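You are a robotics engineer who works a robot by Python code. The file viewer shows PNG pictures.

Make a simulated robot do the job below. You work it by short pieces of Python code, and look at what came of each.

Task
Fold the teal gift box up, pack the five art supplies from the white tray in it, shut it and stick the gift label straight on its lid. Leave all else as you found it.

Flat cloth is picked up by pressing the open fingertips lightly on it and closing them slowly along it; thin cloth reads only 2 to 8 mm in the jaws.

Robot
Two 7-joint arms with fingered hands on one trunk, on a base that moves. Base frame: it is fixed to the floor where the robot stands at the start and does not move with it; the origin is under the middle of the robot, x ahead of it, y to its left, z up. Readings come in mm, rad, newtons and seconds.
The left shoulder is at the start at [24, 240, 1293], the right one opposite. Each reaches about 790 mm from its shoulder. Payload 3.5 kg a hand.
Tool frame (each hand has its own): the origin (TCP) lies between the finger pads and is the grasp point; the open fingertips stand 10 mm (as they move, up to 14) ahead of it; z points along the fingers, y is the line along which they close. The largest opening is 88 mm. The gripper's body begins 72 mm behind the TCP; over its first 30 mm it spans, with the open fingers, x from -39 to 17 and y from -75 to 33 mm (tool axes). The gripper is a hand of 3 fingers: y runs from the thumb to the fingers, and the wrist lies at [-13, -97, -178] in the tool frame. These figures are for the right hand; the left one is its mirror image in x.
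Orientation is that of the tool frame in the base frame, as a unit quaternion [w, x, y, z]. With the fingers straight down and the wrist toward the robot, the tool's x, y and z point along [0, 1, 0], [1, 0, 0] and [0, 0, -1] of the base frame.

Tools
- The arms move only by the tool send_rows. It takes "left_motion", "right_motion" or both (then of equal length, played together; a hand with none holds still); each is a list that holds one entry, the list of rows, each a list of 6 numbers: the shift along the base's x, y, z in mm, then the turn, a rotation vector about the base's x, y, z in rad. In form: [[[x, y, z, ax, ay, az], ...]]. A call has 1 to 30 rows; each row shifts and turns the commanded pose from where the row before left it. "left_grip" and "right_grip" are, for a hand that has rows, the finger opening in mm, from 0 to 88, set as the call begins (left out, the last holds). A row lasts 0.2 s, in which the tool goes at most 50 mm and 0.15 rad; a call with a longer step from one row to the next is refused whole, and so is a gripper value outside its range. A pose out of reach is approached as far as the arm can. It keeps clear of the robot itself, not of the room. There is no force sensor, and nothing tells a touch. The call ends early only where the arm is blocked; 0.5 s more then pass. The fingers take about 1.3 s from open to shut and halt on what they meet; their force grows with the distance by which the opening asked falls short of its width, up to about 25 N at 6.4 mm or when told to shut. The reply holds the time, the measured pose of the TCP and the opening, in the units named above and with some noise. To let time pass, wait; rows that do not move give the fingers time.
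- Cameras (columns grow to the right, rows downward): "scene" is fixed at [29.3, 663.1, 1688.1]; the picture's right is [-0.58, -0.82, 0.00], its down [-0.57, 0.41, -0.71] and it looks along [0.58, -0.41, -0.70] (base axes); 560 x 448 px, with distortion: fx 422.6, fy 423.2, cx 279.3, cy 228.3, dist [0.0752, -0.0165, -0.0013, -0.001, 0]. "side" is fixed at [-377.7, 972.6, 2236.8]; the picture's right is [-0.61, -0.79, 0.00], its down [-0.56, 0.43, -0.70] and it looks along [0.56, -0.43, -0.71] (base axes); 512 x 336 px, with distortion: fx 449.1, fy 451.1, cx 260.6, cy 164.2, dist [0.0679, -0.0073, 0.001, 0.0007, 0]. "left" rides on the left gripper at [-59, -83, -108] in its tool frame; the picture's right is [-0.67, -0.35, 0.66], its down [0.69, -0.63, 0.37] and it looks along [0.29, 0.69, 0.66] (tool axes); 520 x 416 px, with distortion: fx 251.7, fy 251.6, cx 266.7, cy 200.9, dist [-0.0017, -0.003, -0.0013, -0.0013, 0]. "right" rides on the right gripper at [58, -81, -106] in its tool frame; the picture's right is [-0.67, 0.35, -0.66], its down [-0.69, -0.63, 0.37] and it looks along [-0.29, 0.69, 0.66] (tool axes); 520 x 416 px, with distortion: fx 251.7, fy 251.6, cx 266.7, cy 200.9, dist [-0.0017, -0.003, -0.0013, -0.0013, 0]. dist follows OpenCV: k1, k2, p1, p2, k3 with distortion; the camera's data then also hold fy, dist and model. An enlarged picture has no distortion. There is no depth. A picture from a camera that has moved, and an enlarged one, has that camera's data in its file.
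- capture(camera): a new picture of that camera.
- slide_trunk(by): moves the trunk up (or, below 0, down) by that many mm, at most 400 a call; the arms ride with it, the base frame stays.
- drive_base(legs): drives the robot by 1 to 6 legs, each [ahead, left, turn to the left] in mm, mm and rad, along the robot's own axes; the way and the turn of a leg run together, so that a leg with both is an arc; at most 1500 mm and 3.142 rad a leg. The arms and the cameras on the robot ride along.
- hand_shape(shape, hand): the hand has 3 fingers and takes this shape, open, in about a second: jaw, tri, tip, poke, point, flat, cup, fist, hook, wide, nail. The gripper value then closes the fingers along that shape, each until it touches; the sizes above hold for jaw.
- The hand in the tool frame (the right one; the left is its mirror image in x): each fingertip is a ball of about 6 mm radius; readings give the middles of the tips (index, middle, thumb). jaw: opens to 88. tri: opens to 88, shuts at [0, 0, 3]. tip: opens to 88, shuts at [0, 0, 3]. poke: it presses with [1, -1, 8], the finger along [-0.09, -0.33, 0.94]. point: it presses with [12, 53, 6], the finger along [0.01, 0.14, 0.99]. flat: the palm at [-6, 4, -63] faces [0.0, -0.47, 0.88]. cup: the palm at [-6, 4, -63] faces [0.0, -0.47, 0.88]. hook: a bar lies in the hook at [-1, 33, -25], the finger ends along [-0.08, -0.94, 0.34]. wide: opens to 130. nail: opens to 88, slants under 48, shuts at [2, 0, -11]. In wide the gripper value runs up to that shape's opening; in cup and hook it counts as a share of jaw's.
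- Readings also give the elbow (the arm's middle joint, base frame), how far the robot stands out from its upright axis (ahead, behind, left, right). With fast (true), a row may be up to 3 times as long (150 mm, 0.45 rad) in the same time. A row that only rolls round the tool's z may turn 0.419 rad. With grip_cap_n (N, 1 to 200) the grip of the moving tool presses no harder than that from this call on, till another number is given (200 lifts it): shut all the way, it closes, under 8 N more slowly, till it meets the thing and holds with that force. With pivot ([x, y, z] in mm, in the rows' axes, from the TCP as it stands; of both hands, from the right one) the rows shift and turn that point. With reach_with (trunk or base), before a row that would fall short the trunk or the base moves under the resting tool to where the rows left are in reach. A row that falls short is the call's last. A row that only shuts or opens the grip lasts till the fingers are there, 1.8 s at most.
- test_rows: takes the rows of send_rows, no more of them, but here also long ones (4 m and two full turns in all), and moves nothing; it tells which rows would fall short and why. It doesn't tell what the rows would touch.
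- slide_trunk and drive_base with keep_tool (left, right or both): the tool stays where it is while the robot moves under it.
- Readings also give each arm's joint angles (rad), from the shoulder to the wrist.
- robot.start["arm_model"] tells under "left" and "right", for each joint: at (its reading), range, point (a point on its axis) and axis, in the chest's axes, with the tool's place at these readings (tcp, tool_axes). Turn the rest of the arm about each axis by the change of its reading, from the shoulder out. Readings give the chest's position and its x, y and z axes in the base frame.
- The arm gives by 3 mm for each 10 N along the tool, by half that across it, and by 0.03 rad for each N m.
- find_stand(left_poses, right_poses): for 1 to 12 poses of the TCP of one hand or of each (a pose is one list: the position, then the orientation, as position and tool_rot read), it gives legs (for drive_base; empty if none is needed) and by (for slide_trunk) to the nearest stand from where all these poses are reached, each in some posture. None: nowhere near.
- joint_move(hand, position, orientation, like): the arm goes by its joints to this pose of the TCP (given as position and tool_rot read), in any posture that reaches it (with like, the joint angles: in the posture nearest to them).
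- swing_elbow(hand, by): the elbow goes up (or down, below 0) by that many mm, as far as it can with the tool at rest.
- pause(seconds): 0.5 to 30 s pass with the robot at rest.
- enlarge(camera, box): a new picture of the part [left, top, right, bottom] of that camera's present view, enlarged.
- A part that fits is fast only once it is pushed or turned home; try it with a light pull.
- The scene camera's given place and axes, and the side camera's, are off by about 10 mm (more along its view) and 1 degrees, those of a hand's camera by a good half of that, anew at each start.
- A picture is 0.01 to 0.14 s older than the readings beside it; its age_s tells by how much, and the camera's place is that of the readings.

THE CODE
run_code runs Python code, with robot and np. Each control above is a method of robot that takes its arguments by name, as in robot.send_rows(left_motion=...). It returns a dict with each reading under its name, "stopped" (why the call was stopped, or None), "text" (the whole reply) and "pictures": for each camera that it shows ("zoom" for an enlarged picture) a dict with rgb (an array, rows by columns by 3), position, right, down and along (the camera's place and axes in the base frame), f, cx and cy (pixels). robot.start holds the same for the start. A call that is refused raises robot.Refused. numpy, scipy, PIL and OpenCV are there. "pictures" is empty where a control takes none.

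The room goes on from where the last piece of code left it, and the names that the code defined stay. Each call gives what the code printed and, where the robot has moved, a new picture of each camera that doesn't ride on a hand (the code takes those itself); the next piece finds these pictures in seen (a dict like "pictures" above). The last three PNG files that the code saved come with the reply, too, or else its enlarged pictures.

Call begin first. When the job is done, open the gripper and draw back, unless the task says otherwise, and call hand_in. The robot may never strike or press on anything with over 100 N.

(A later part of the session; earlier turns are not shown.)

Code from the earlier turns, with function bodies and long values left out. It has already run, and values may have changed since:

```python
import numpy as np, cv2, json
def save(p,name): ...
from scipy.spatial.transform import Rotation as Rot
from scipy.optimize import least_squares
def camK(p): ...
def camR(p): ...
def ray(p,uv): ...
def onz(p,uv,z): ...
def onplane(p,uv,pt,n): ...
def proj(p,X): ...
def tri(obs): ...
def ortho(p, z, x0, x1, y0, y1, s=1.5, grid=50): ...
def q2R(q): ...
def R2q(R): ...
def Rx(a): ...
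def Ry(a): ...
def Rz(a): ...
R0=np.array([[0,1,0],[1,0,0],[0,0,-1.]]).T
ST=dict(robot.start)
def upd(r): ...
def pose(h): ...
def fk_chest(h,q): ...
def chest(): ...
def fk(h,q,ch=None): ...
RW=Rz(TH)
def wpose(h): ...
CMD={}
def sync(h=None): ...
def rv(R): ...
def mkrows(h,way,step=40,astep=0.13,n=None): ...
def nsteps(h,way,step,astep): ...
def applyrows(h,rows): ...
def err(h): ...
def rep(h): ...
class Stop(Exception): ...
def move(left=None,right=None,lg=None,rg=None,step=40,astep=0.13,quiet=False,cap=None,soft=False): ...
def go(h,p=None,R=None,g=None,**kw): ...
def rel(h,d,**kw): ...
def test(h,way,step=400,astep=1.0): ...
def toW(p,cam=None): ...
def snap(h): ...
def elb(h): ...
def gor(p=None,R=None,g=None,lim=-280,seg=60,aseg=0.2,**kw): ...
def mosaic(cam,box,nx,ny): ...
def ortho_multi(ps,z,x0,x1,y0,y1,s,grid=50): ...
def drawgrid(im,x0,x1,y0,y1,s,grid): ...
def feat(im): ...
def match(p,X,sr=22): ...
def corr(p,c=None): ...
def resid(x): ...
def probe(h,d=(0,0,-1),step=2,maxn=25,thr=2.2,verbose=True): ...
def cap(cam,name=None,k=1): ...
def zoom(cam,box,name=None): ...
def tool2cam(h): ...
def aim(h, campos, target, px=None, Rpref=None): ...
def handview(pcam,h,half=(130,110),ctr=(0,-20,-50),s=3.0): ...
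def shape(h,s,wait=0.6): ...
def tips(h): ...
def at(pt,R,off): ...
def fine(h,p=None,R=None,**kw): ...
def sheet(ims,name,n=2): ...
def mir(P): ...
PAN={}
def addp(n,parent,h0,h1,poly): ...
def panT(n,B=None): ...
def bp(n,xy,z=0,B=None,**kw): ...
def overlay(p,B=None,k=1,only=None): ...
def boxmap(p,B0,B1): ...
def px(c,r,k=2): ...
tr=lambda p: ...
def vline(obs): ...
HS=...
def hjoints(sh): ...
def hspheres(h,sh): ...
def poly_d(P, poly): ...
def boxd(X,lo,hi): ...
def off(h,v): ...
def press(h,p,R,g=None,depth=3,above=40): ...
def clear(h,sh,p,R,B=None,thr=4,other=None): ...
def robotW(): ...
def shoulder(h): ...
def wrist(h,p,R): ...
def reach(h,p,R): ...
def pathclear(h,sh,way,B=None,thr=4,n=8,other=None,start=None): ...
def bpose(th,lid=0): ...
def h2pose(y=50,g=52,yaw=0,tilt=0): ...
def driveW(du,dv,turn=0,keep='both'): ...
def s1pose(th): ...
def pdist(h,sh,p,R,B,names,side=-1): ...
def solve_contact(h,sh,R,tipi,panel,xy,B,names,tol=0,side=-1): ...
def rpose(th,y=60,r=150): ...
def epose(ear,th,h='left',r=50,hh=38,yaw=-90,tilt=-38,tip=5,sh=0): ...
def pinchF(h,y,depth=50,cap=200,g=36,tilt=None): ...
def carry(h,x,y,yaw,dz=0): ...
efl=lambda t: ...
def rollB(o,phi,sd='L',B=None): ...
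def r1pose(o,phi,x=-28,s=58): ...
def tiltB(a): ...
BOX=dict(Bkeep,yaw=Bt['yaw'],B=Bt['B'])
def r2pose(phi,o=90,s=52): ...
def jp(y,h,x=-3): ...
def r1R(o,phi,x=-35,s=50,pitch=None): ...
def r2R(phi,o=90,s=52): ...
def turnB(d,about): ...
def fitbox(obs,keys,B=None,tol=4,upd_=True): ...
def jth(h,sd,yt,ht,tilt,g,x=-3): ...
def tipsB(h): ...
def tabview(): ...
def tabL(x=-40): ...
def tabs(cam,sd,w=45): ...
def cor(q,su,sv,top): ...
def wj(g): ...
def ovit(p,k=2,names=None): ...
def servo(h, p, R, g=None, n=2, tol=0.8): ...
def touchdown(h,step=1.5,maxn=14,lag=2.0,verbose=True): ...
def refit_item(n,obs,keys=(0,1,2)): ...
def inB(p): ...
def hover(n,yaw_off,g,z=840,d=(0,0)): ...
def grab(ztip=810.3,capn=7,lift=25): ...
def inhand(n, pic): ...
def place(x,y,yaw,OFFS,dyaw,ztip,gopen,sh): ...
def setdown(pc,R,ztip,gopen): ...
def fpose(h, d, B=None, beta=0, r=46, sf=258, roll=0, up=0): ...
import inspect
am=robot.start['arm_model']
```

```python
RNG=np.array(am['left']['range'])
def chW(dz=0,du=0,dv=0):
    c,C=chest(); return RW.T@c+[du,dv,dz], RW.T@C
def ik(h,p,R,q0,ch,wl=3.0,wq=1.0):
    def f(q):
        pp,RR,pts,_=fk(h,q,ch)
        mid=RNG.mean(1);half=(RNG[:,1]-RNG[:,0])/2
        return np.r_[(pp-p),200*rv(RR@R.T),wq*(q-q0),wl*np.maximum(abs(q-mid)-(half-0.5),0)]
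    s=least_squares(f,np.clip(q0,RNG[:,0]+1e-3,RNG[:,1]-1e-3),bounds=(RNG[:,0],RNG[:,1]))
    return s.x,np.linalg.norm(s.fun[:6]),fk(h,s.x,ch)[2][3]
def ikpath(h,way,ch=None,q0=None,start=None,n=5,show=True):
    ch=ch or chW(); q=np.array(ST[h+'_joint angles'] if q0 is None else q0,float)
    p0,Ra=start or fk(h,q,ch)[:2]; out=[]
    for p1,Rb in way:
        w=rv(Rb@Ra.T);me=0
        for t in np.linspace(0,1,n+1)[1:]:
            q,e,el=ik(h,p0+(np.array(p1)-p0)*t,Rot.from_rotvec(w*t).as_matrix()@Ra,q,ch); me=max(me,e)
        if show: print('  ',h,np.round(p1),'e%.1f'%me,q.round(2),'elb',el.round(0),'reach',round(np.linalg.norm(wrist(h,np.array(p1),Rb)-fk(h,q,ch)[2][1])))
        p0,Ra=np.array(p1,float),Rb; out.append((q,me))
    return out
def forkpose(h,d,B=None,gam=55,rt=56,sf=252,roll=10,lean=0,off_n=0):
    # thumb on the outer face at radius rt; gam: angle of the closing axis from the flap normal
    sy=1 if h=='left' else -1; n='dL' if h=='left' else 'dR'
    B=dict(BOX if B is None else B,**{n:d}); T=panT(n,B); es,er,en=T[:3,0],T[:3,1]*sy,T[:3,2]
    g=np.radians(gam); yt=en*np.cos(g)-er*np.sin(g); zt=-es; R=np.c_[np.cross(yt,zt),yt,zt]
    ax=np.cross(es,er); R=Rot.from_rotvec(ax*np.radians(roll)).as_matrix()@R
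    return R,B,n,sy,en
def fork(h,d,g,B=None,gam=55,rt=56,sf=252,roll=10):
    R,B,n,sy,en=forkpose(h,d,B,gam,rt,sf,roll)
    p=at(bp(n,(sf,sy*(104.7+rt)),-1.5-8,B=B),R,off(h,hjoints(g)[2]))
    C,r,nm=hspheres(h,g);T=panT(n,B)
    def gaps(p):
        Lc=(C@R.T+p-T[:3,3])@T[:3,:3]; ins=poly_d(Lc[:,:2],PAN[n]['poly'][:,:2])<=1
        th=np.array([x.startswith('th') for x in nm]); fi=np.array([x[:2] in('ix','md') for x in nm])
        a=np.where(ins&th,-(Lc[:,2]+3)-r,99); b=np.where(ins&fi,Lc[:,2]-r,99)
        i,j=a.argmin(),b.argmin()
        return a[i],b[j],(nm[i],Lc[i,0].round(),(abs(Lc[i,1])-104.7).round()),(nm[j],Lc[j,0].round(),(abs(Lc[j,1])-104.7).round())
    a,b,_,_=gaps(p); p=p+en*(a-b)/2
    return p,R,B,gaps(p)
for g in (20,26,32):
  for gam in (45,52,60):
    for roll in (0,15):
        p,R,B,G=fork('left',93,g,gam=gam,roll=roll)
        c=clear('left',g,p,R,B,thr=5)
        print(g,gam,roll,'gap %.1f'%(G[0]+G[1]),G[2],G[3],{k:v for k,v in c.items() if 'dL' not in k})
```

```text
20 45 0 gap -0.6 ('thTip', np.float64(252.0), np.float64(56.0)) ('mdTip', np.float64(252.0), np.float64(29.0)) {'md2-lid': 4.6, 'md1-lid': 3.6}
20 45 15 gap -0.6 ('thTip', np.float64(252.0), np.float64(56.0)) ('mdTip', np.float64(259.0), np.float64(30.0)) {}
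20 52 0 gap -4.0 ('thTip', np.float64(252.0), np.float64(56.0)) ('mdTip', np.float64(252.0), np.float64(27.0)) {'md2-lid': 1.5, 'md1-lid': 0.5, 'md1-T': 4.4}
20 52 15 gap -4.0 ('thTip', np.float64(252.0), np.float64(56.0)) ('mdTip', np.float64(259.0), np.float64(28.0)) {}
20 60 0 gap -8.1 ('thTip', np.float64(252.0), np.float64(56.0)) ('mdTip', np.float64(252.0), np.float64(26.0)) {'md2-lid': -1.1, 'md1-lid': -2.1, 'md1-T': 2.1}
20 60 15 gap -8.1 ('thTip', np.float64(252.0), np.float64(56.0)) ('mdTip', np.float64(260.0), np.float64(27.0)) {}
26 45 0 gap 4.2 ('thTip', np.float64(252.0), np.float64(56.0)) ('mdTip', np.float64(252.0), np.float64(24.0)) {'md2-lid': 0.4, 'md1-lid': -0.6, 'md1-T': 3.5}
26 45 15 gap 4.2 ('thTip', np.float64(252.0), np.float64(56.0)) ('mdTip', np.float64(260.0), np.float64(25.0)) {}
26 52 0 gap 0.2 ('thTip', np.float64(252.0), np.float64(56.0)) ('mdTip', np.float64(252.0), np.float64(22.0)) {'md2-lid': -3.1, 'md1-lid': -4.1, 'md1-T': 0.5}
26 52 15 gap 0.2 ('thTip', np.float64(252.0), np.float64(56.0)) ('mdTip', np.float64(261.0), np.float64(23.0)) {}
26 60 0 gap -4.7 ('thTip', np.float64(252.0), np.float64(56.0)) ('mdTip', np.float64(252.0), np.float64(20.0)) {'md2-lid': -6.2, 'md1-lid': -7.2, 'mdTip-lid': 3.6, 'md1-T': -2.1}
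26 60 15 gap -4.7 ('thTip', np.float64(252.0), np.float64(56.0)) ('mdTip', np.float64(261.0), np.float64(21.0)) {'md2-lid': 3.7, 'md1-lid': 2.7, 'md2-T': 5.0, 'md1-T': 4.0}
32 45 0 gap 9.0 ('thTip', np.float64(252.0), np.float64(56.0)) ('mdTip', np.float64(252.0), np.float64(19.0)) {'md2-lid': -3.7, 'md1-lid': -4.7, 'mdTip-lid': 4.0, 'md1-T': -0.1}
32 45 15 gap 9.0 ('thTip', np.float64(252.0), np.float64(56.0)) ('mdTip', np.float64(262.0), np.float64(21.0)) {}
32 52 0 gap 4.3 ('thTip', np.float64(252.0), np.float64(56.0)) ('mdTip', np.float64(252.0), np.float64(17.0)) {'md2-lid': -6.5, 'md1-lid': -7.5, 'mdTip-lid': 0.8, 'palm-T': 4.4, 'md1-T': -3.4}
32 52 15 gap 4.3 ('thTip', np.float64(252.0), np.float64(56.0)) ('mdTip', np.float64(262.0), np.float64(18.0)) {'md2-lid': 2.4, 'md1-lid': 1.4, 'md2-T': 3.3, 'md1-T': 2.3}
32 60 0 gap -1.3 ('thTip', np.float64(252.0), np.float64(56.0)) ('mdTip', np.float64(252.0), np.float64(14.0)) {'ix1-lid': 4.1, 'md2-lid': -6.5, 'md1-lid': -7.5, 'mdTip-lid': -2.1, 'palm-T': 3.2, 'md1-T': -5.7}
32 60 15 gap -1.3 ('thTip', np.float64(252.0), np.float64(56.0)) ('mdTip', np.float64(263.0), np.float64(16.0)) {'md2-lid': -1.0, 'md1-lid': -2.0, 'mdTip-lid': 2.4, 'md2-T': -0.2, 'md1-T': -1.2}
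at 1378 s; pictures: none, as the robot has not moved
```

```python
for dz,du in((0,0),(150,0),(200,25),(280,25)):
    print('dz',dz,'du',du); ch=chW(dz,du)
    for h in('left','right'):
        way=[]
        p,R,B,G=fork(h,0,26,gam=52,roll=5); way+= [(p+[0,0,60],R),(p,R)]
        for d in (30,60,93):
            p,R,B,G=fork(h,d,26,gam=52,roll=5+10*d/93); way.append((p,R))
        ikpath(h,way,ch,start=CMD[h],n=4)
```

```text
dz 0 du 0
   left [ 546.  223. 1040.] e9.5 [ 1.59  0.6  -0.55  1.21  2.86 -2.4  -0.2 ] elb [ 438.  466. 1062.] reach 524
   left [546. 223. 980.] e5.0 [ 1.48  0.58 -0.58  1.23  2.79 -2.37 -0.3 ] elb [ 433.  469. 1028.] reach 513
   left [525. 217. 982.] e0.0 [ 1.26  0.61 -0.36  1.67  2.31 -2.03  0.08] elb [410. 504. 973.] reach 437
   left [509. 201. 984.] e0.0 [ 1.19  0.64 -0.39  2.02  1.84 -1.87  0.63] elb [399. 518. 959.] reach 362
   left [504. 177. 985.] e0.0 [ 1.34  0.6  -0.64  2.17  1.55 -2.17  1.5 ] elb [420. 487. 989.] reach 325
   right [ 526.  -71. 1040.] e54.1 [ 1.38  1.1  -0.55  1.49  2.86 -2.23 -0.48] elb [ 328. -262. 1068.] reach 517
   right [526. -71. 980.] e48.9 [ 1.3   1.06 -0.6   1.46  2.86 -2.25 -0.57] elb [ 327. -261. 1044.] reach 507
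   right [506. -62. 982.] e18.8 [ 1.06  1.06 -0.26  1.66  2.66 -2.07 -0.19] elb [ 295. -279. 1003.] reach 440
   right [492. -45. 984.] e0.0 [ 0.87  1.09 -0.08  2.03  2.18 -1.74  0.24] elb [ 259. -297.  980.] reach 359
   right [490. -20. 985.] e0.0 [ 0.96  1.12 -0.23  2.33  1.7  -1.82  1.07] elb [ 271. -295.  997.] reach 285
dz 150 du 0
   left [ 546.  223. 1040.] e0.0 [ 1.36  0.59 -0.7   1.25  2.61 -2.14 -0.59] elb [ 421.  483. 1141.] reach 511
   left [546. 223. 980.] e0.0 [ 1.18  0.41 -0.47  1.2   2.42 -2.33 -0.54] elb [ 400.  455. 1080.] reach 518
   left [525. 217. 982.] e0.0 [ 0.93  0.43 -0.32  1.65  1.99 -1.98 -0.21] elb [ 353.  488. 1023.] reach 442
   left [509. 201. 984.] e0.0 [ 0.76  0.36 -0.32  1.99  1.46 -1.83  0.25] elb [310. 484. 983.] reach 368
   left [504. 177. 985.] e0.0 [ 0.68  0.13 -0.46  2.13  0.82 -2.01  0.79] elb [276. 419. 954.] reach 334
   right [ 526.  -71. 1040.] e3.2 [ 1.2   0.96 -0.63  1.32  2.86 -2.34 -0.68] elb [ 330. -247. 1153.] reach 503
   right [526. -71. 980.] e0.0 [ 1.09  0.86 -0.56  1.25  2.73 -2.36 -0.76] elb [ 325. -233. 1114.] reach 510
   right [506. -62. 982.] e0.0 [ 0.76  0.85 -0.2   1.64  2.33 -1.98 -0.46] elb [ 260. -257. 1059.] reach 443
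   right [492. -45. 984.] e0.0 [ 0.53  0.8  -0.06  2.01  1.83 -1.67 -0.05] elb [ 206. -258. 1022.] reach 363
   right [490. -20. 985.] e0.0 [ 0.47  0.62 -0.14  2.31  1.19 -1.79  0.64] elb [ 193. -217.  981.] reach 291
dz 200 du 25
   left [ 546.  223. 1040.] e0.0 [ 1.28  0.65 -0.82  1.37  2.51 -1.92 -0.72] elb [ 434.  505. 1172.] reach 492
   left [546. 223. 980.] e0.0 [ 1.12  0.51 -0.68  1.29  2.35 -2.03 -0.75] elb [ 414.  484. 1120.] reach 505
   left [525. 217. 982.] e0.0 [ 0.88  0.59 -0.56  1.71  1.92 -1.63 -0.38] elb [ 365.  532. 1079.] reach 430
   left [509. 201. 984.] e0.0 [ 0.7   0.54 -0.53  2.03  1.33 -1.5   0.2 ] elb [ 321.  532. 1040.] reach 359
   left [504. 177. 985.] e0.0 [ 0.57  0.22 -0.6   2.15  0.67 -1.81  0.78] elb [272. 451. 991.] reach 330
   right [ 526.  -71. 1040.] e0.0 [ 1.    0.89 -0.47  1.41  2.76 -2.38 -0.65] elb [ 332. -247. 1154.] reach 485
   right [526. -71. 980.] e0.0 [ 0.93  0.82 -0.49  1.33  2.59 -2.3  -0.82] elb [ 325. -236. 1127.] reach 497
   right [506. -62. 982.] e0.0 [ 0.62  0.82 -0.19  1.69  2.23 -1.91 -0.56] elb [ 253. -256. 1083.] reach 433
   right [492. -45. 984.] e0.0 [ 0.38  0.73 -0.05  2.05  1.73 -1.62 -0.16] elb [ 191. -247. 1044.] reach 355
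   right [490. -20. 985.] e0.0 [ 0.28  0.46 -0.11  2.32  1.03 -1.7   0.42] elb [ 160. -180.  995.] reach 287
dz 280 du 25
   left [ 546.  223. 1040.] e0.0 [ 1.21  0.6  -0.94  1.25  2.41 -1.77 -0.95] elb [ 425.  497. 1227.] reach 510
   left [546. 223. 980.] e0.0 [ 1.14  0.5  -0.92  1.1   2.31 -1.75 -1.09] elb [ 414.  478. 1198.] reach 531
   left [525. 217. 982.] e0.0 [ 0.92  0.67 -0.85  1.56  1.91 -1.25 -0.68] elb [ 369.  545. 1171.] reach 459
   left [509. 201. 984.] e0.0 [ 0.7   0.64 -0.77  1.88  1.18 -1.09  0.06] elb [ 319.  556. 1131.] reach 393
   left [504. 177. 985.] e0.0 [ 0.49  0.3  -0.7   1.99  0.47 -1.45  0.71] elb [ 251.  478. 1067.] reach 368
   right [ 526.  -71. 1040.] e0.0 [ 0.88  0.74 -0.39  1.3   2.54 -2.4  -0.79] elb [ 321. -221. 1185.] reach 503
   right [526. -71. 980.] e0.0 [ 0.84  0.63 -0.35  1.15  2.35 -2.36 -0.96] elb [ 317. -198. 1160.] reach 524
   right [506. -62. 982.] e0.0 [ 0.54  0.62 -0.12  1.54  2.05 -1.96 -0.73] elb [ 239. -215. 1118.] reach 462
   right [492. -45. 984.] e0.0 [ 0.29  0.48  0.01  1.89  1.57 -1.65 -0.42] elb [ 165. -188. 1079.] reach 390
   right [490. -20. 985.] e0.0 [ 0.13  0.15 -0.02  2.15  0.84 -1.5  -0.04] elb [ 112.  -96. 1047.] reach 331
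at 1378 s; pictures: none, as the robot has not moved
```

```python
pl=np.array([430,230,1010.]);Rl=Rz(-70)@R0
print(pathclear('left',47,[(pl,Rl)]))
move(left=[(CMD['left'][0]+[0,0,40],CMD['left'][1]),(pl,Rl)],lg=26,cap=200)
pr=np.array([450,-110,1010.]);Rr=Rz(45)@R0
print(pathclear('right',29,[(pr,Rr)]))
gor(pr,Rr,g=26)
upd(robot.slide_trunk(by=140,keep_tool='both')); sync()
print(shoulder('left'),shoulder('right'),ST['chest axes'],ST['stands out'],robotW())
rep('left');rep('right')
```

```text
{}
left: p=[ 429.19  228.88 1010.2 ] err=[-0.81 -1.12  0.2 ] rot=[-0.1  -0.13  0.18] w=23.8 elbow=[ 373.17  604.57 1130.8 ] q=[1.649, 1.173, -0.913, 2.258, 2.044, -1.353, 0.744]
{}
elbow out [ 207.54 -302.49  935.3 ]
-> [ 249.15 -245.6   890.5 ]
right: p=[ 451.38 -109.16 1008.  ] err=[ 1.38  0.84 -2.  ] rot=[-0.05 -0.1  -0.22] w=26.5 elbow=[ 259.23 -279.09  947.5 ] q=[0.826, 0.946, 0.278, 2.128, 2.464, -2.484, 0.993]
[  84.84  426.92 1227.18] [  49.74  -48.23 1218.52] [[0.9921, 0.1025, -0.0722], [-0.1028, 0.9947, 0.0002], [0.0718, 0.0072, 0.9974]] [493.0, 257.0, 488.0, 411.0] (np.float64(20.4), np.float64(194.5), np.float64(-3.1))
left: p=[ 429.61  229.62 1007.8 ] err=[0. 0. 0.] rot=[0. 0. 0.] w=23.7 elbow=[ 324.05  603.84 1182.4 ] q=[1.183, 0.988, -1.093, 2.112, 1.609, -1.134, 0.517]
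right: p=[ 451.74 -108.2  1007.2 ] err=[0. 0. 0.] rot=[0. 0. 0.] w=26.5 elbow=[ 198.22 -149.04  973.1 ] q=[0.508, 0.328, 0.353, 1.995, 1.955, -2.669, 0.559]
at 1386 s; pictures: scene, side
```

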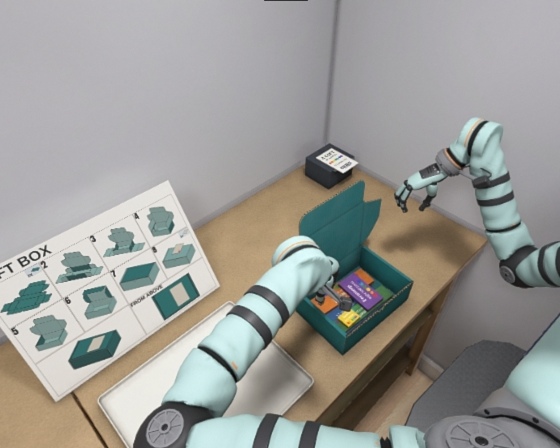

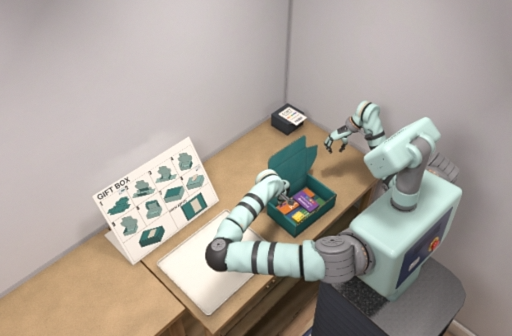

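```python
pL=cap('left');pR=cap('right')
save(overlay(pL,k=2,only=['lid','T','dL','dR','B','F','sL','sR']),'a.png');save(overlay(pR,k=2,only=['lid','T','dL','dR','B','F','sL','sR']),'b.png')
for dz,du in((0,35),):
    print('dz',dz,'du',du); ch=chW(dz,du)
    for h in('left','right'):
        way=[]
        p,R,B,G=fork(h,0,26,gam=52,roll=5); way+= [(p+[0,0,60],R),(p,R)]
        for d in (30,60,93):
            p,R,B,G=fork(h,d,26,gam=52,roll=5+10*d/93); way.append((p,R))
        ikpath(h,way,ch,start=CMD[h],n=4)
```

```text
dz 0 du 35
   left [ 546.  223. 1040.] e0.0 [ 1.24  0.48 -0.68  1.11  2.6  -2.21 -0.6 ] elb [ 408.  468. 1144.] reach 529
   left [546. 223. 980.] e0.0 [ 1.08  0.32 -0.46  1.06  2.39 -2.37 -0.59] elb [ 389.  442. 1091.] reach 536
   left [525. 217. 982.] e0.0 [ 0.81  0.36 -0.34  1.55  1.97 -2.   -0.25] elb [ 343.  480. 1029.] reach 460
   left [509. 201. 984.] e0.0 [ 0.63  0.3  -0.34  1.91  1.45 -1.83  0.2 ] elb [300. 476. 987.] reach 386
   left [504. 177. 985.] e0.0 [ 0.55  0.1  -0.49  2.06  0.81 -1.96  0.76] elb [269. 421. 961.] reach 351
   right [ 526.  -71. 1040.] e4.6 [ 1.09  0.87 -0.65  1.2   2.86 -2.4  -0.68] elb [ 323. -230. 1155.] reach 521
   right [526. -71. 980.] e0.0 [ 1.    0.79 -0.62  1.13  2.74 -2.39 -0.8 ] elb [ 321. -217. 1123.] reach 527
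   right [506. -62. 982.] e0.0 [ 0.67  0.77 -0.23  1.55  2.33 -2.05 -0.46] elb [ 256. -241. 1059.] reach 461
   right [492. -45. 984.] e0.0 [ 0.44  0.73 -0.09  1.94  1.83 -1.73 -0.07] elb [ 202. -242. 1018.] reach 380
   right [490. -20. 985.] e0.0 [ 0.35  0.55 -0.15  2.24  1.19 -1.79  0.58] elb [ 185. -201.  977.] reach 308
at 1386 s; pictures: a.png, b.png
```

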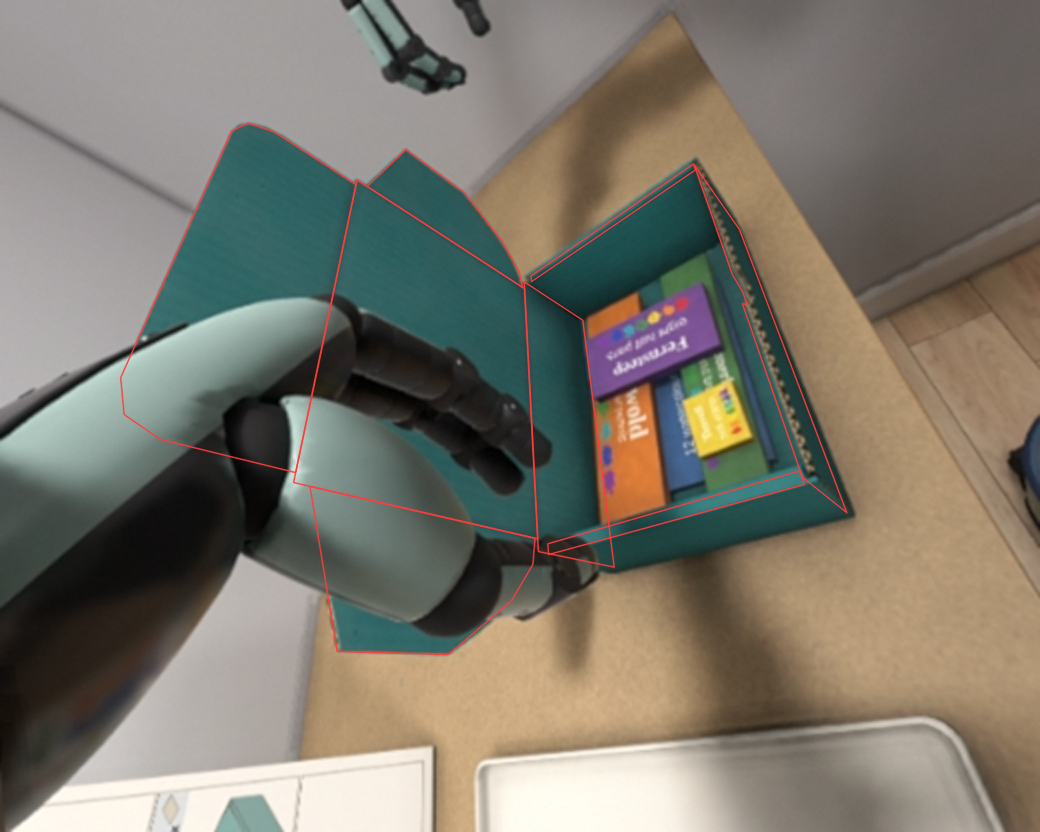

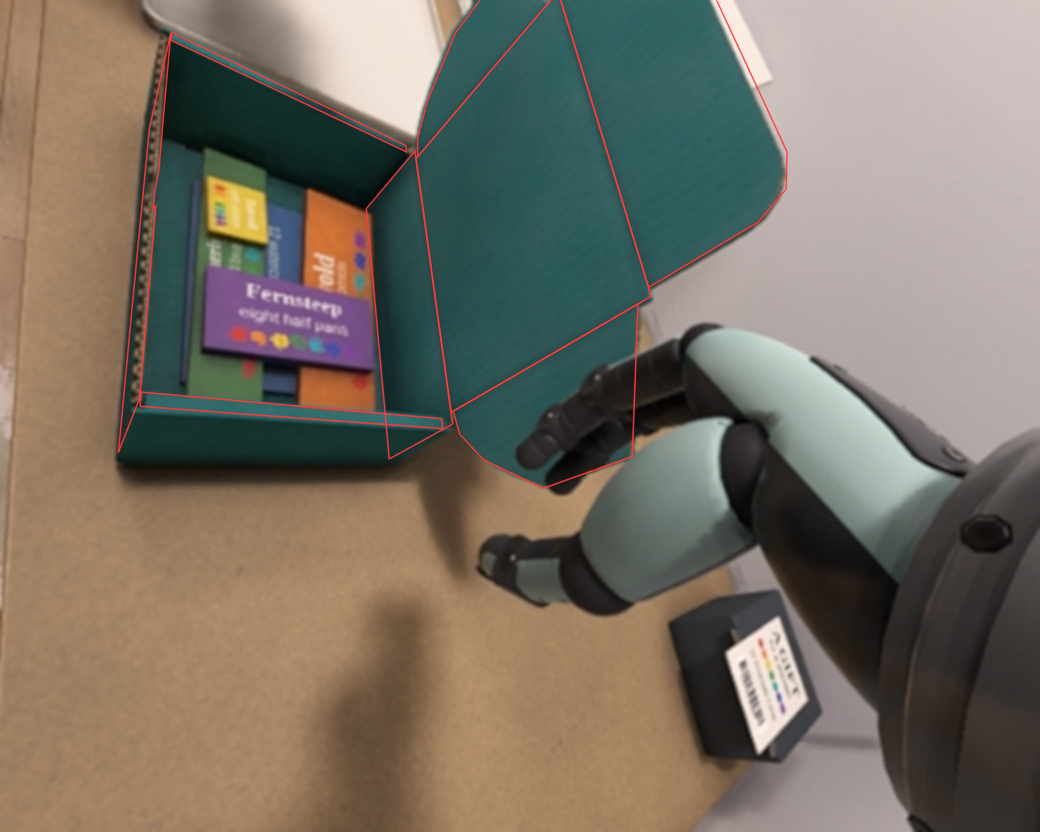

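```python
driveW(30,0)
GF,GAM=28,54.5
def forkway(h,d): return fork(h,d,GF,gam=GAM,roll=5+13*d/90)
APP={}
for h in('left','right'):
    p,R,B,G=forkway(h,0); sy=1 if h=='left' else -1; T=panT('lid'); er=T[:3,1]*sy; en=T[:3,2]
    print(h,G)
    APP[h]=[(p+er*38+en*55,R),(p+er*38,R),(p,R)]
    print(pathclear(h,44,APP[h],thr=6))
    ikpath(h,APP[h],start=CMD[h])
    print(test(h,APP[h]+[forkway(h,d)[:2] for d in (30,60,90)]))
    for d in (0,30,60,90):
        p,R,B,G=forkway(h,d); print(d,{k:v for k,v in clear(h,GF,p,R,B,thr=6).items()})
```

```text
robot (np.float64(52.3), np.float64(189.2), np.float64(-2.9)) [462.0, 252.0, 493.0, 415.0]
left (np.float64(-0.014023082953436017), np.float64(-0.014023082953362298), ('thTip', np.float64(252.0), np.float64(56.0)), ('mdTip', np.float64(255.0), np.float64(20.0)))
{'mdTip-dL': 4.9, 'thTip-dL': 5.3}
   left [494. 263. 984.] e0.0 [ 1.05  0.69 -0.82  1.44  2.51 -1.91 -0.73] elb [ 371.  541. 1119.] reach 480
   left [549. 259. 980.] e0.0 [ 1.06  0.41 -0.48  1.07  2.44 -2.35 -0.62] elb [ 381.  470. 1096.] reach 534
   left [546. 221. 980.] e0.0 [ 1.08  0.31 -0.44  1.03  2.34 -2.34 -0.59] elb [ 383.  439. 1093.] reach 539
every row is in reach
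left fingertips at the last pose, as now bent (base frame): [[484.0, 242.0, 987.0], [492.0, 253.0, 988.0], [455.0, 265.0, 980.0]]
0 {'th1-dL': 3.4, 'thTip-dL': -0.0, 'md2-dL': 5.2, 'mdTip-dL': -0.0}
30 {'th1-dL': 3.4, 'thTip-dL': -0.0, 'md2-dL': 5.2, 'mdTip-dL': -0.0}
60 {'th1-dL': 3.4, 'thTip-dL': -0.0, 'md2-dL': 5.2, 'mdTip-dL': -0.0}
90 {'th1-dL': 3.6, 'thTip-dL': -0.0, 'md2-dL': 5.2, 'mdTip-dL': -0.0}
right (np.float64(-0.01402308295345378), np.float64(-0.014023082953364074), ('thTip', np.float64(252.0), np.float64(56.0)), ('mdTip', np.float64(255.0), np.float64(20.0)))
{'mdTip-dR': 4.9, 'thTip-dR': 5.3}
   right [ 468. -104.  984.] e0.0 [ 0.8   0.92 -0.48  1.4   2.77 -2.37 -0.71] elb [ 264. -262. 1109.] reach 486
   right [ 523. -107.  980.] e0.0 [ 1.    0.83 -0.63  1.05  2.77 -2.42 -0.85] elb [ 310. -228. 1133.] reach 538
   right [526. -70. 980.] e0.0 [ 0.99  0.76 -0.57  1.1   2.7  -2.39 -0.77] elb [ 316. -212. 1120.] reach 531
every row is in reach
right fingertips at the last pose, as now bent (base frame): [[500.0, 70.0, 985.0], [509.0, 59.0, 988.0], [474.0, 41.0, 980.0]]
0 {'th1-dR': 3.4, 'thTip-dR': -0.0, 'md2-dR': 5.2, 'mdTip-dR': -0.0}
30 {'th1-dR': 3.4, 'thTip-dR': -0.0, 'md2-dR': 5.2, 'mdTip-dR': -0.0}
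60 {'th1-dR': 3.4, 'thTip-dR': -0.0, 'md2-dR': 5.2, 'mdTip-dR': -0.0}
90 {'th1-dR': 3.6, 'thTip-dR': -0.0, 'md2-dR': 5.2, 'mdTip-dR': -0.0}
at 1388 s; pictures: scene, side
```

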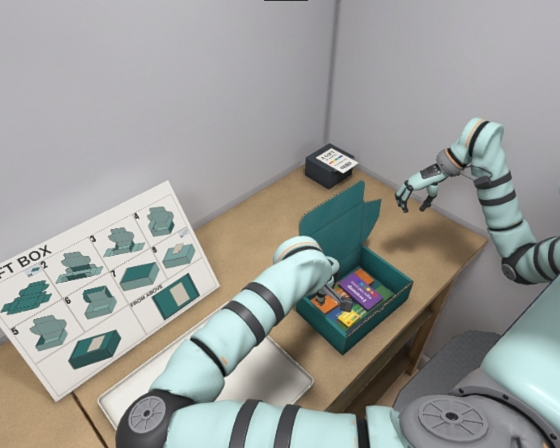

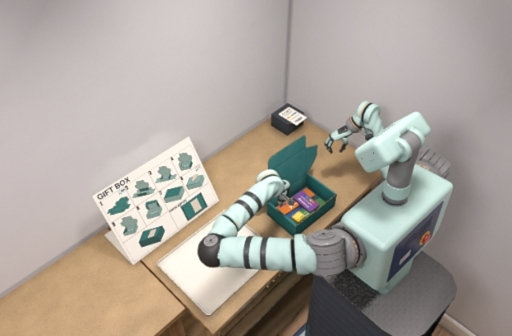

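```python
move(left=APP['left'][:2],lg=46)
gor(*APP['right'][0],g=46); gor(*APP['right'][1])
upd(robot.pause(seconds=0.5)); sync()
move(left=[APP['left'][1]],right=[APP['right'][1]])
pL=cap('left');pR=cap('right')
on=['lid','T','dL','dR','B','F','sL','sR']
save(overlay(pL,k=2,only=on),'a.png');save(overlay(pR,k=2,only=on),'b.png')
print(tips('left'),tips('right'))
```

```text
left: p=[547.81 257.37 980.  ] err=[-0.88 -1.65 -0.46] rot=[-0.1   0.08 -0.22] w=44.4 elbow=[ 400.17  507.85 1158.3 ] q=[1.253, 0.635, -1.035, 1.101, 2.656, -1.874, -0.96]
right: p=[ 469.94 -104.5   982.2 ] err=[ 1.61 -0.89 -2.09] rot=[ 0.2   0.02 -0.01] w=44.9 elbow=[ 259.52 -260.   1108.  ] q=[0.785, 0.911, -0.452, 1.41, 2.772, -2.403, -0.679]
right: p=[ 524.76 -107.41  977.6 ] err=[ 1.69  0.02 -2.86] rot=[ 0.41  0.18 -0.01] w=45.1 elbow=[ 307.12 -224.1  1123.4 ] q=[0.976, 0.796, -0.532, 1.049, 2.765, -2.503, -0.768]
left: p=[547.82 259.4  982.1 ] err=[-0.87  0.37  1.64] rot=[-0.03 -0.07 -0.08] w=44.4 elbow=[ 395.32  510.44 1162.3 ] q=[1.251, 0.642, -1.035, 1.107, 2.656, -1.874, -0.958]
right: p=[ 521.67 -108.34  983.2 ] err=[-1.39 -0.9   2.74] rot=[-0.22  0.4   0.02] w=45.1 elbow=[ 308.9  -226.31 1125.2 ] q=[0.977, 0.808, -0.541, 1.065, 2.777, -2.503, -0.752]
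[[525.05 240.35 983.07]
 [536.39 231.48 980.75]
 [565.83 280.87 976.25]] [[ 501.74  -86.98  982.98]
 [ 514.58  -78.43  983.53]
 [ 536.71 -132.57  978.08]]
at 1398 s; pictures: scene, side, a.png, b.png
```

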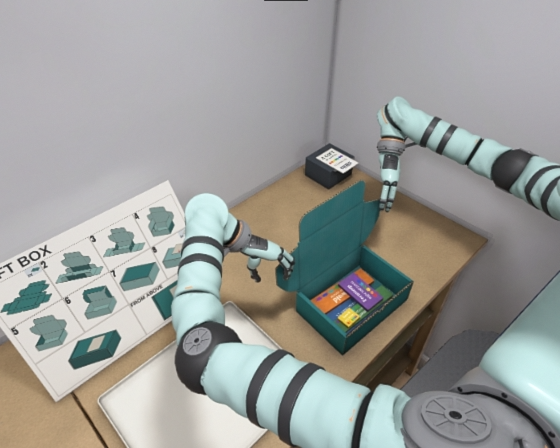

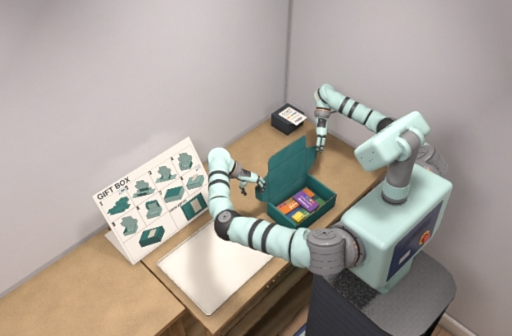

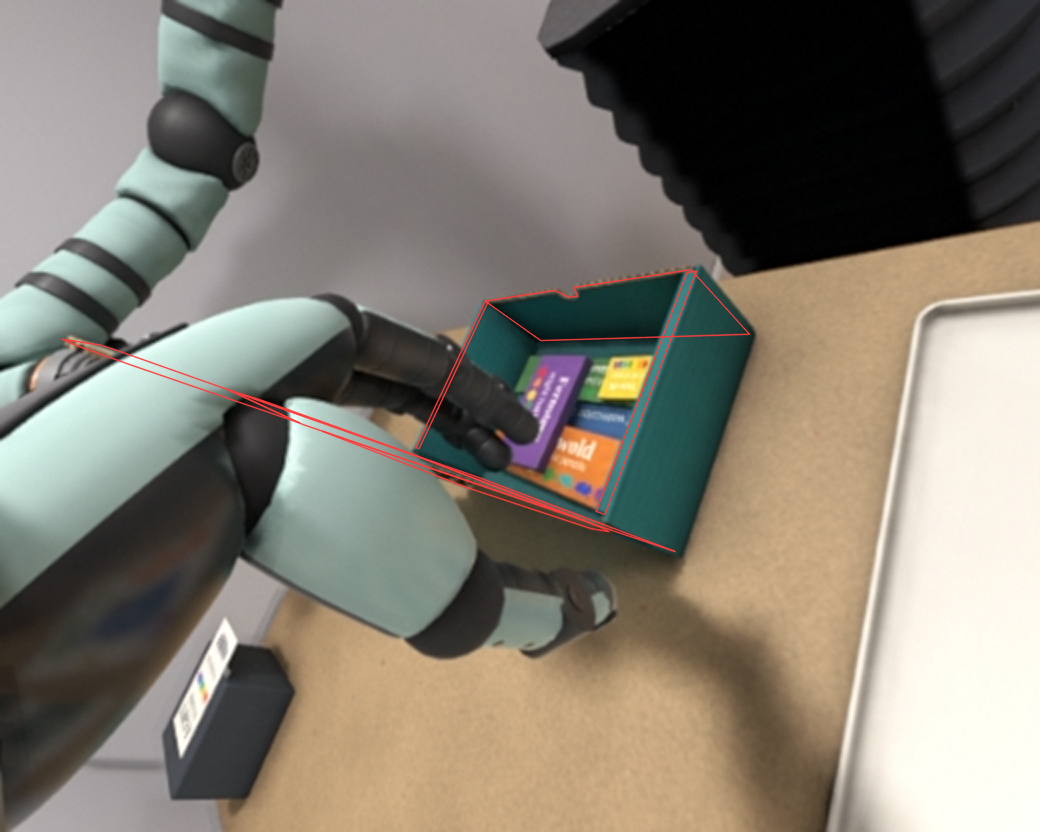

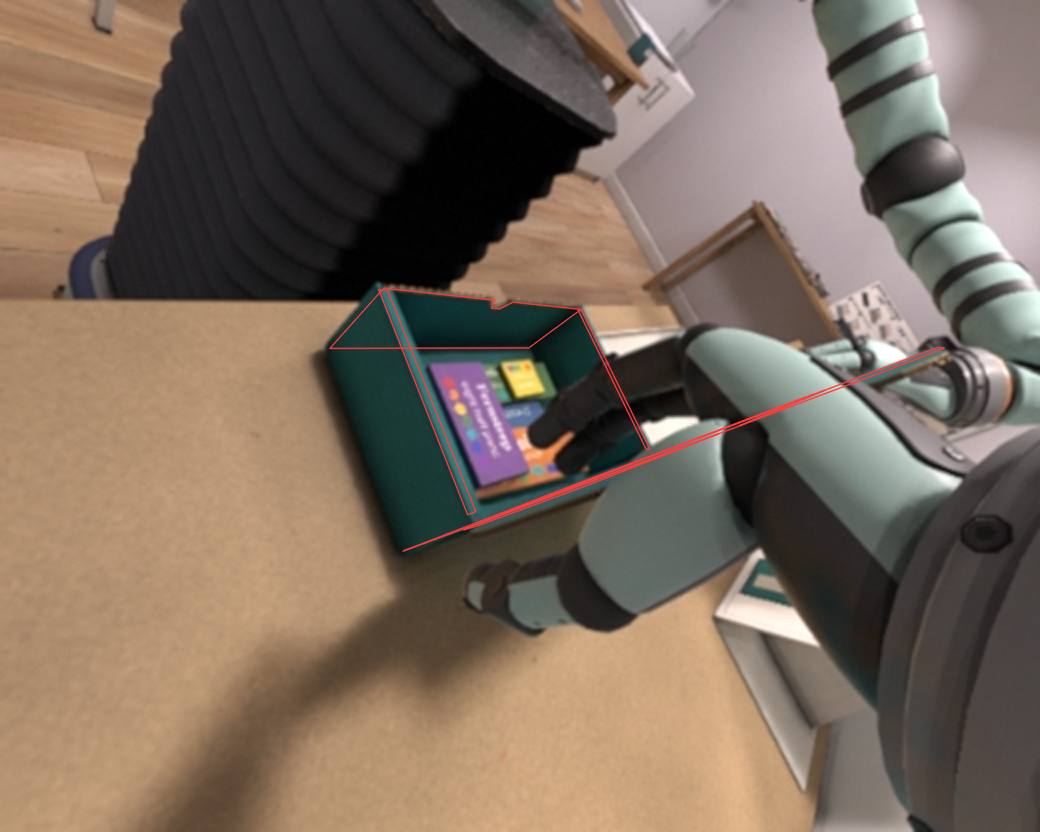

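```python
move(left=[APP['left'][2]],right=[APP['right'][2]],step=12)
move(left=[APP['left'][2]],right=[APP['right'][2]],lg=GF,rg=GF,cap=7)
upd(robot.pause(seconds=0.5))
print(ST['left_fingertips'],ST['right_fingertips'])
ds=np.arange(7.5,46,7.5)
move(left=[forkway('left',d)[:2] for d in ds],right=[forkway('right',d)[:2] for d in ds],astep=0.07,cap=200)
print(ST['left_fingertips'],ST['right_fingertips'])
pL=cap('left');pR=cap('right');Bq=dict(BOX,dL=45,dR=45)
save(overlay(pL,Bq,k=2,only=on),'a.png');save(overlay(pR,Bq,k=2,only=on),'b.png')
z=zoom('scene',[250,160,430,360]); save(overlay(z,Bq,only=on),'c.png')
```

```text
left: p=[546.02 221.81 981.2 ] err=[-0.02  0.69  0.74] rot=[ 0.01  0.04 -0.12] w=44.4 elbow=[ 401.51  482.43 1159.3 ] q=[1.279, 0.553, -1.038, 1.061, 2.616, -1.84, -0.939]
right: p=[524.33 -69.18 982.3 ] err=[-1.38  0.35  1.84] rot=[-0.09  0.31  0.01] w=45.1 elbow=[ 313.18 -210.18 1116.4 ] q=[0.981, 0.749, -0.539, 1.121, 2.704, -2.428, -0.723]
left: p=[545.99 221.62 981.3 ] err=[-0.05  0.5   0.84] rot=[ 0.01  0.04 -0.12] w=27.0 elbow=[ 401.51  482.43 1159.3 ] q=[1.281, 0.553, -1.038, 1.063, 2.616, -1.84, -0.939]
right: p=[524.43 -69.19 982.3 ] err=[-1.28  0.34  1.84] rot=[-0.09  0.31  0.01] w=24.6 elbow=[ 314.56 -212.32 1117.1 ] q=[0.983, 0.747, -0.539, 1.119, 2.704, -2.428, -0.723]
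[[-5.0, 20.3, 3.3], [9.8, 20.5, 3.6], [0.0, -21.2, 2.6]] [[4.9, 18.9, 3.8], [-9.4, 19.7, 4.0], [0.0, -21.9, 3.2]]
left: p=[517.93 211.28 984.1 ] err=[ 0.97  2.21 -0.01] rot=[-0.09  0.15 -0.05] w=27.3 elbow=[ 361.83  582.17 1157.6 ] q=[1.131, 0.883, -1.091, 1.777, 1.866, -0.932, -0.225]
right: p=[497.23 -54.25 985.7 ] err=[-1.36 -0.7   1.59] rot=[ 0.18  0.19 -0.14] w=27.7 elbow=[ 212.89 -259.7  1052.7 ] q=[0.532, 0.819, -0.187, 1.761, 2.07, -1.714, -0.335]
[[-5.0, 20.3, 3.3], [8.7, 20.3, 2.1], [-0.6, -20.6, 3.2]] [[4.9, 18.9, 3.8], [-9.1, 20.3, 3.1], [0.3, -20.7, 2.5]]
at 1404 s; pictures: scene, side, a.png, b.png, c.png
```

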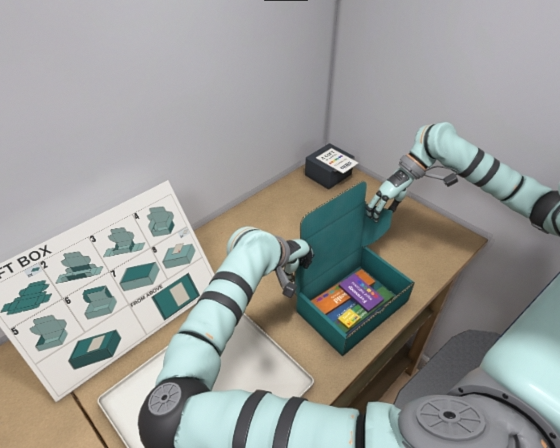

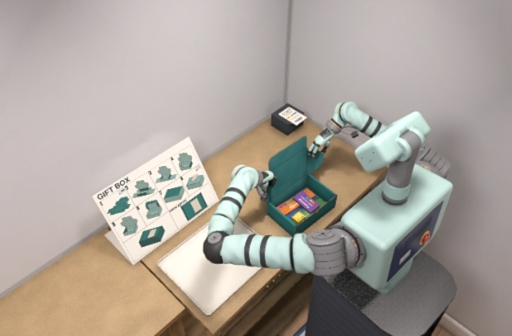

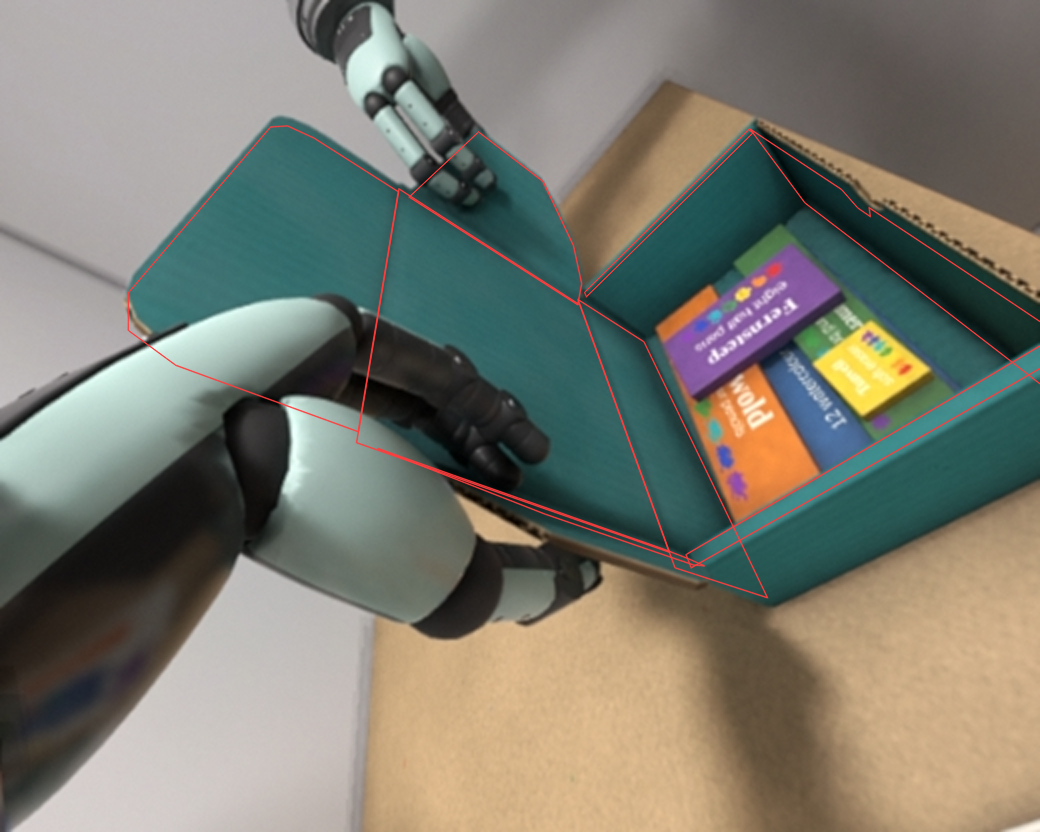

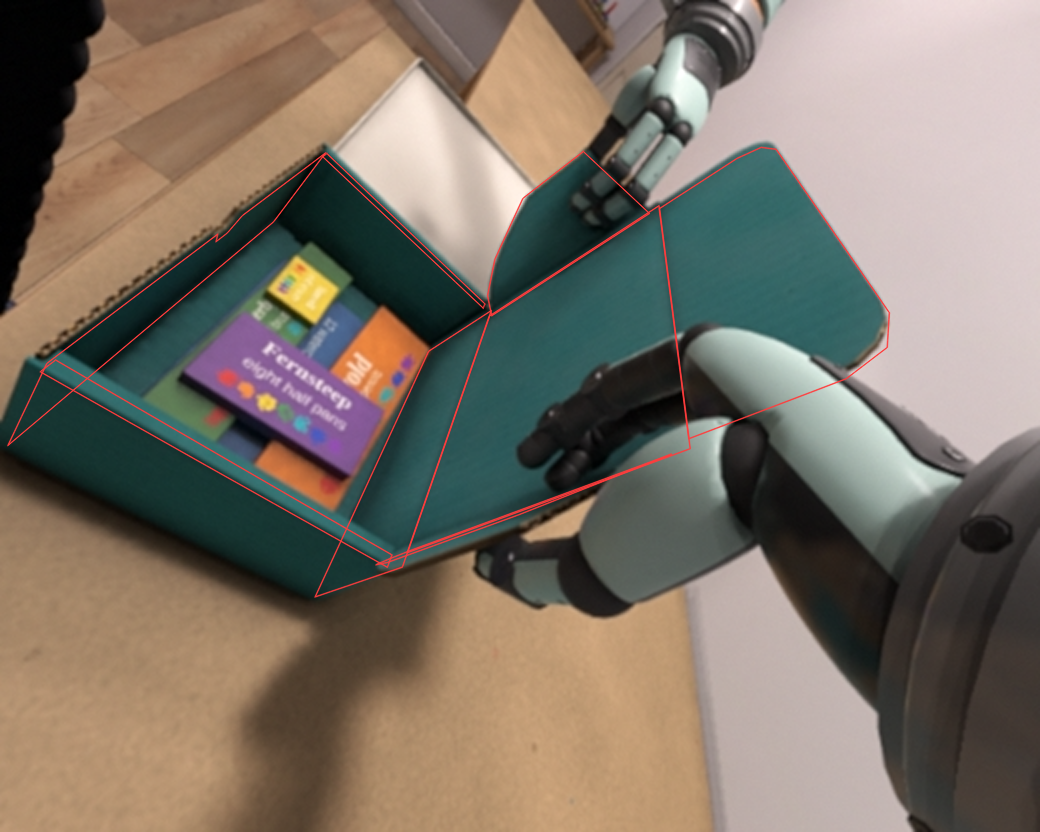

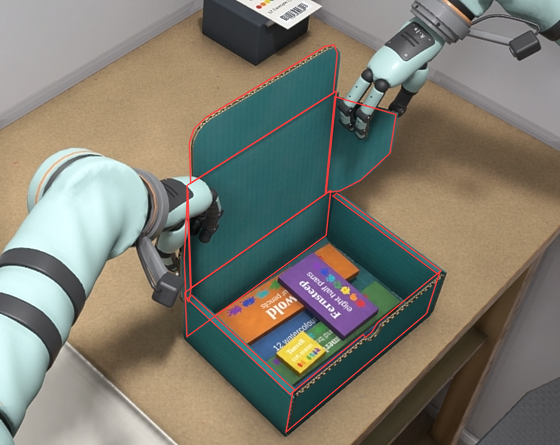

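```python
ds=np.arange(52.5,91,7.5)
move(left=[forkway('left',d)[:2] for d in ds],right=[forkway('right',d)[:2] for d in ds],astep=0.07)
print(ST['left_fingertips'],ST['right_fingertips'],tipsB('left'),tipsB('right'))
pL=cap('left');pR=cap('right');Bq=dict(BOX,dL=90,dR=90)
save(overlay(pL,Bq,k=2,only=on),'a.png');save(overlay(pR,Bq,k=2,only=on),'b.png')
z=zoom('scene',[250,160,430,360]); save(overlay(z,Bq,only=on,k=2),'c.png')
```

```text
left: p=[504.14 180.46 988.7 ] err=[-0.41  0.96  2.26] rot=[-0.06  0.18 -0.08] w=25.9 elbow=[ 369.45  540.16 1123.2 ] q=[1.084, 0.707, -1.117, 2.098, 0.913, -1.484, 1.347]
right: p=[489.68 -24.61 988.3 ] err=[-0.73 -2.06  1.86] rot=[0.15 0.55 0.1 ] w=26.7 elbow=[ 172.64 -235.81 1005.  ] q=[0.36, 0.7, -0.229, 2.236, 1.15, -1.592, 0.576]
[[-5.0, 20.3, 3.3], [8.7, 20.3, 2.1], [0.5, -19.7, 2.6]] [[4.9, 18.9, 3.8], [-9.5, 20.2, 3.2], [1.4, -21.2, 3.8]] [[ 61.1  86.3 185.8]
 [ 68.6  97.5 188.8]
 [ 32.5 114.1 179.4]] [[  60.1  -88.4  184.5]
 [  69.1  -99.3  187.3]
 [  30.3 -114.6  177.4]]
at 1407 s; pictures: scene, side, a.png, b.png, c.png
```

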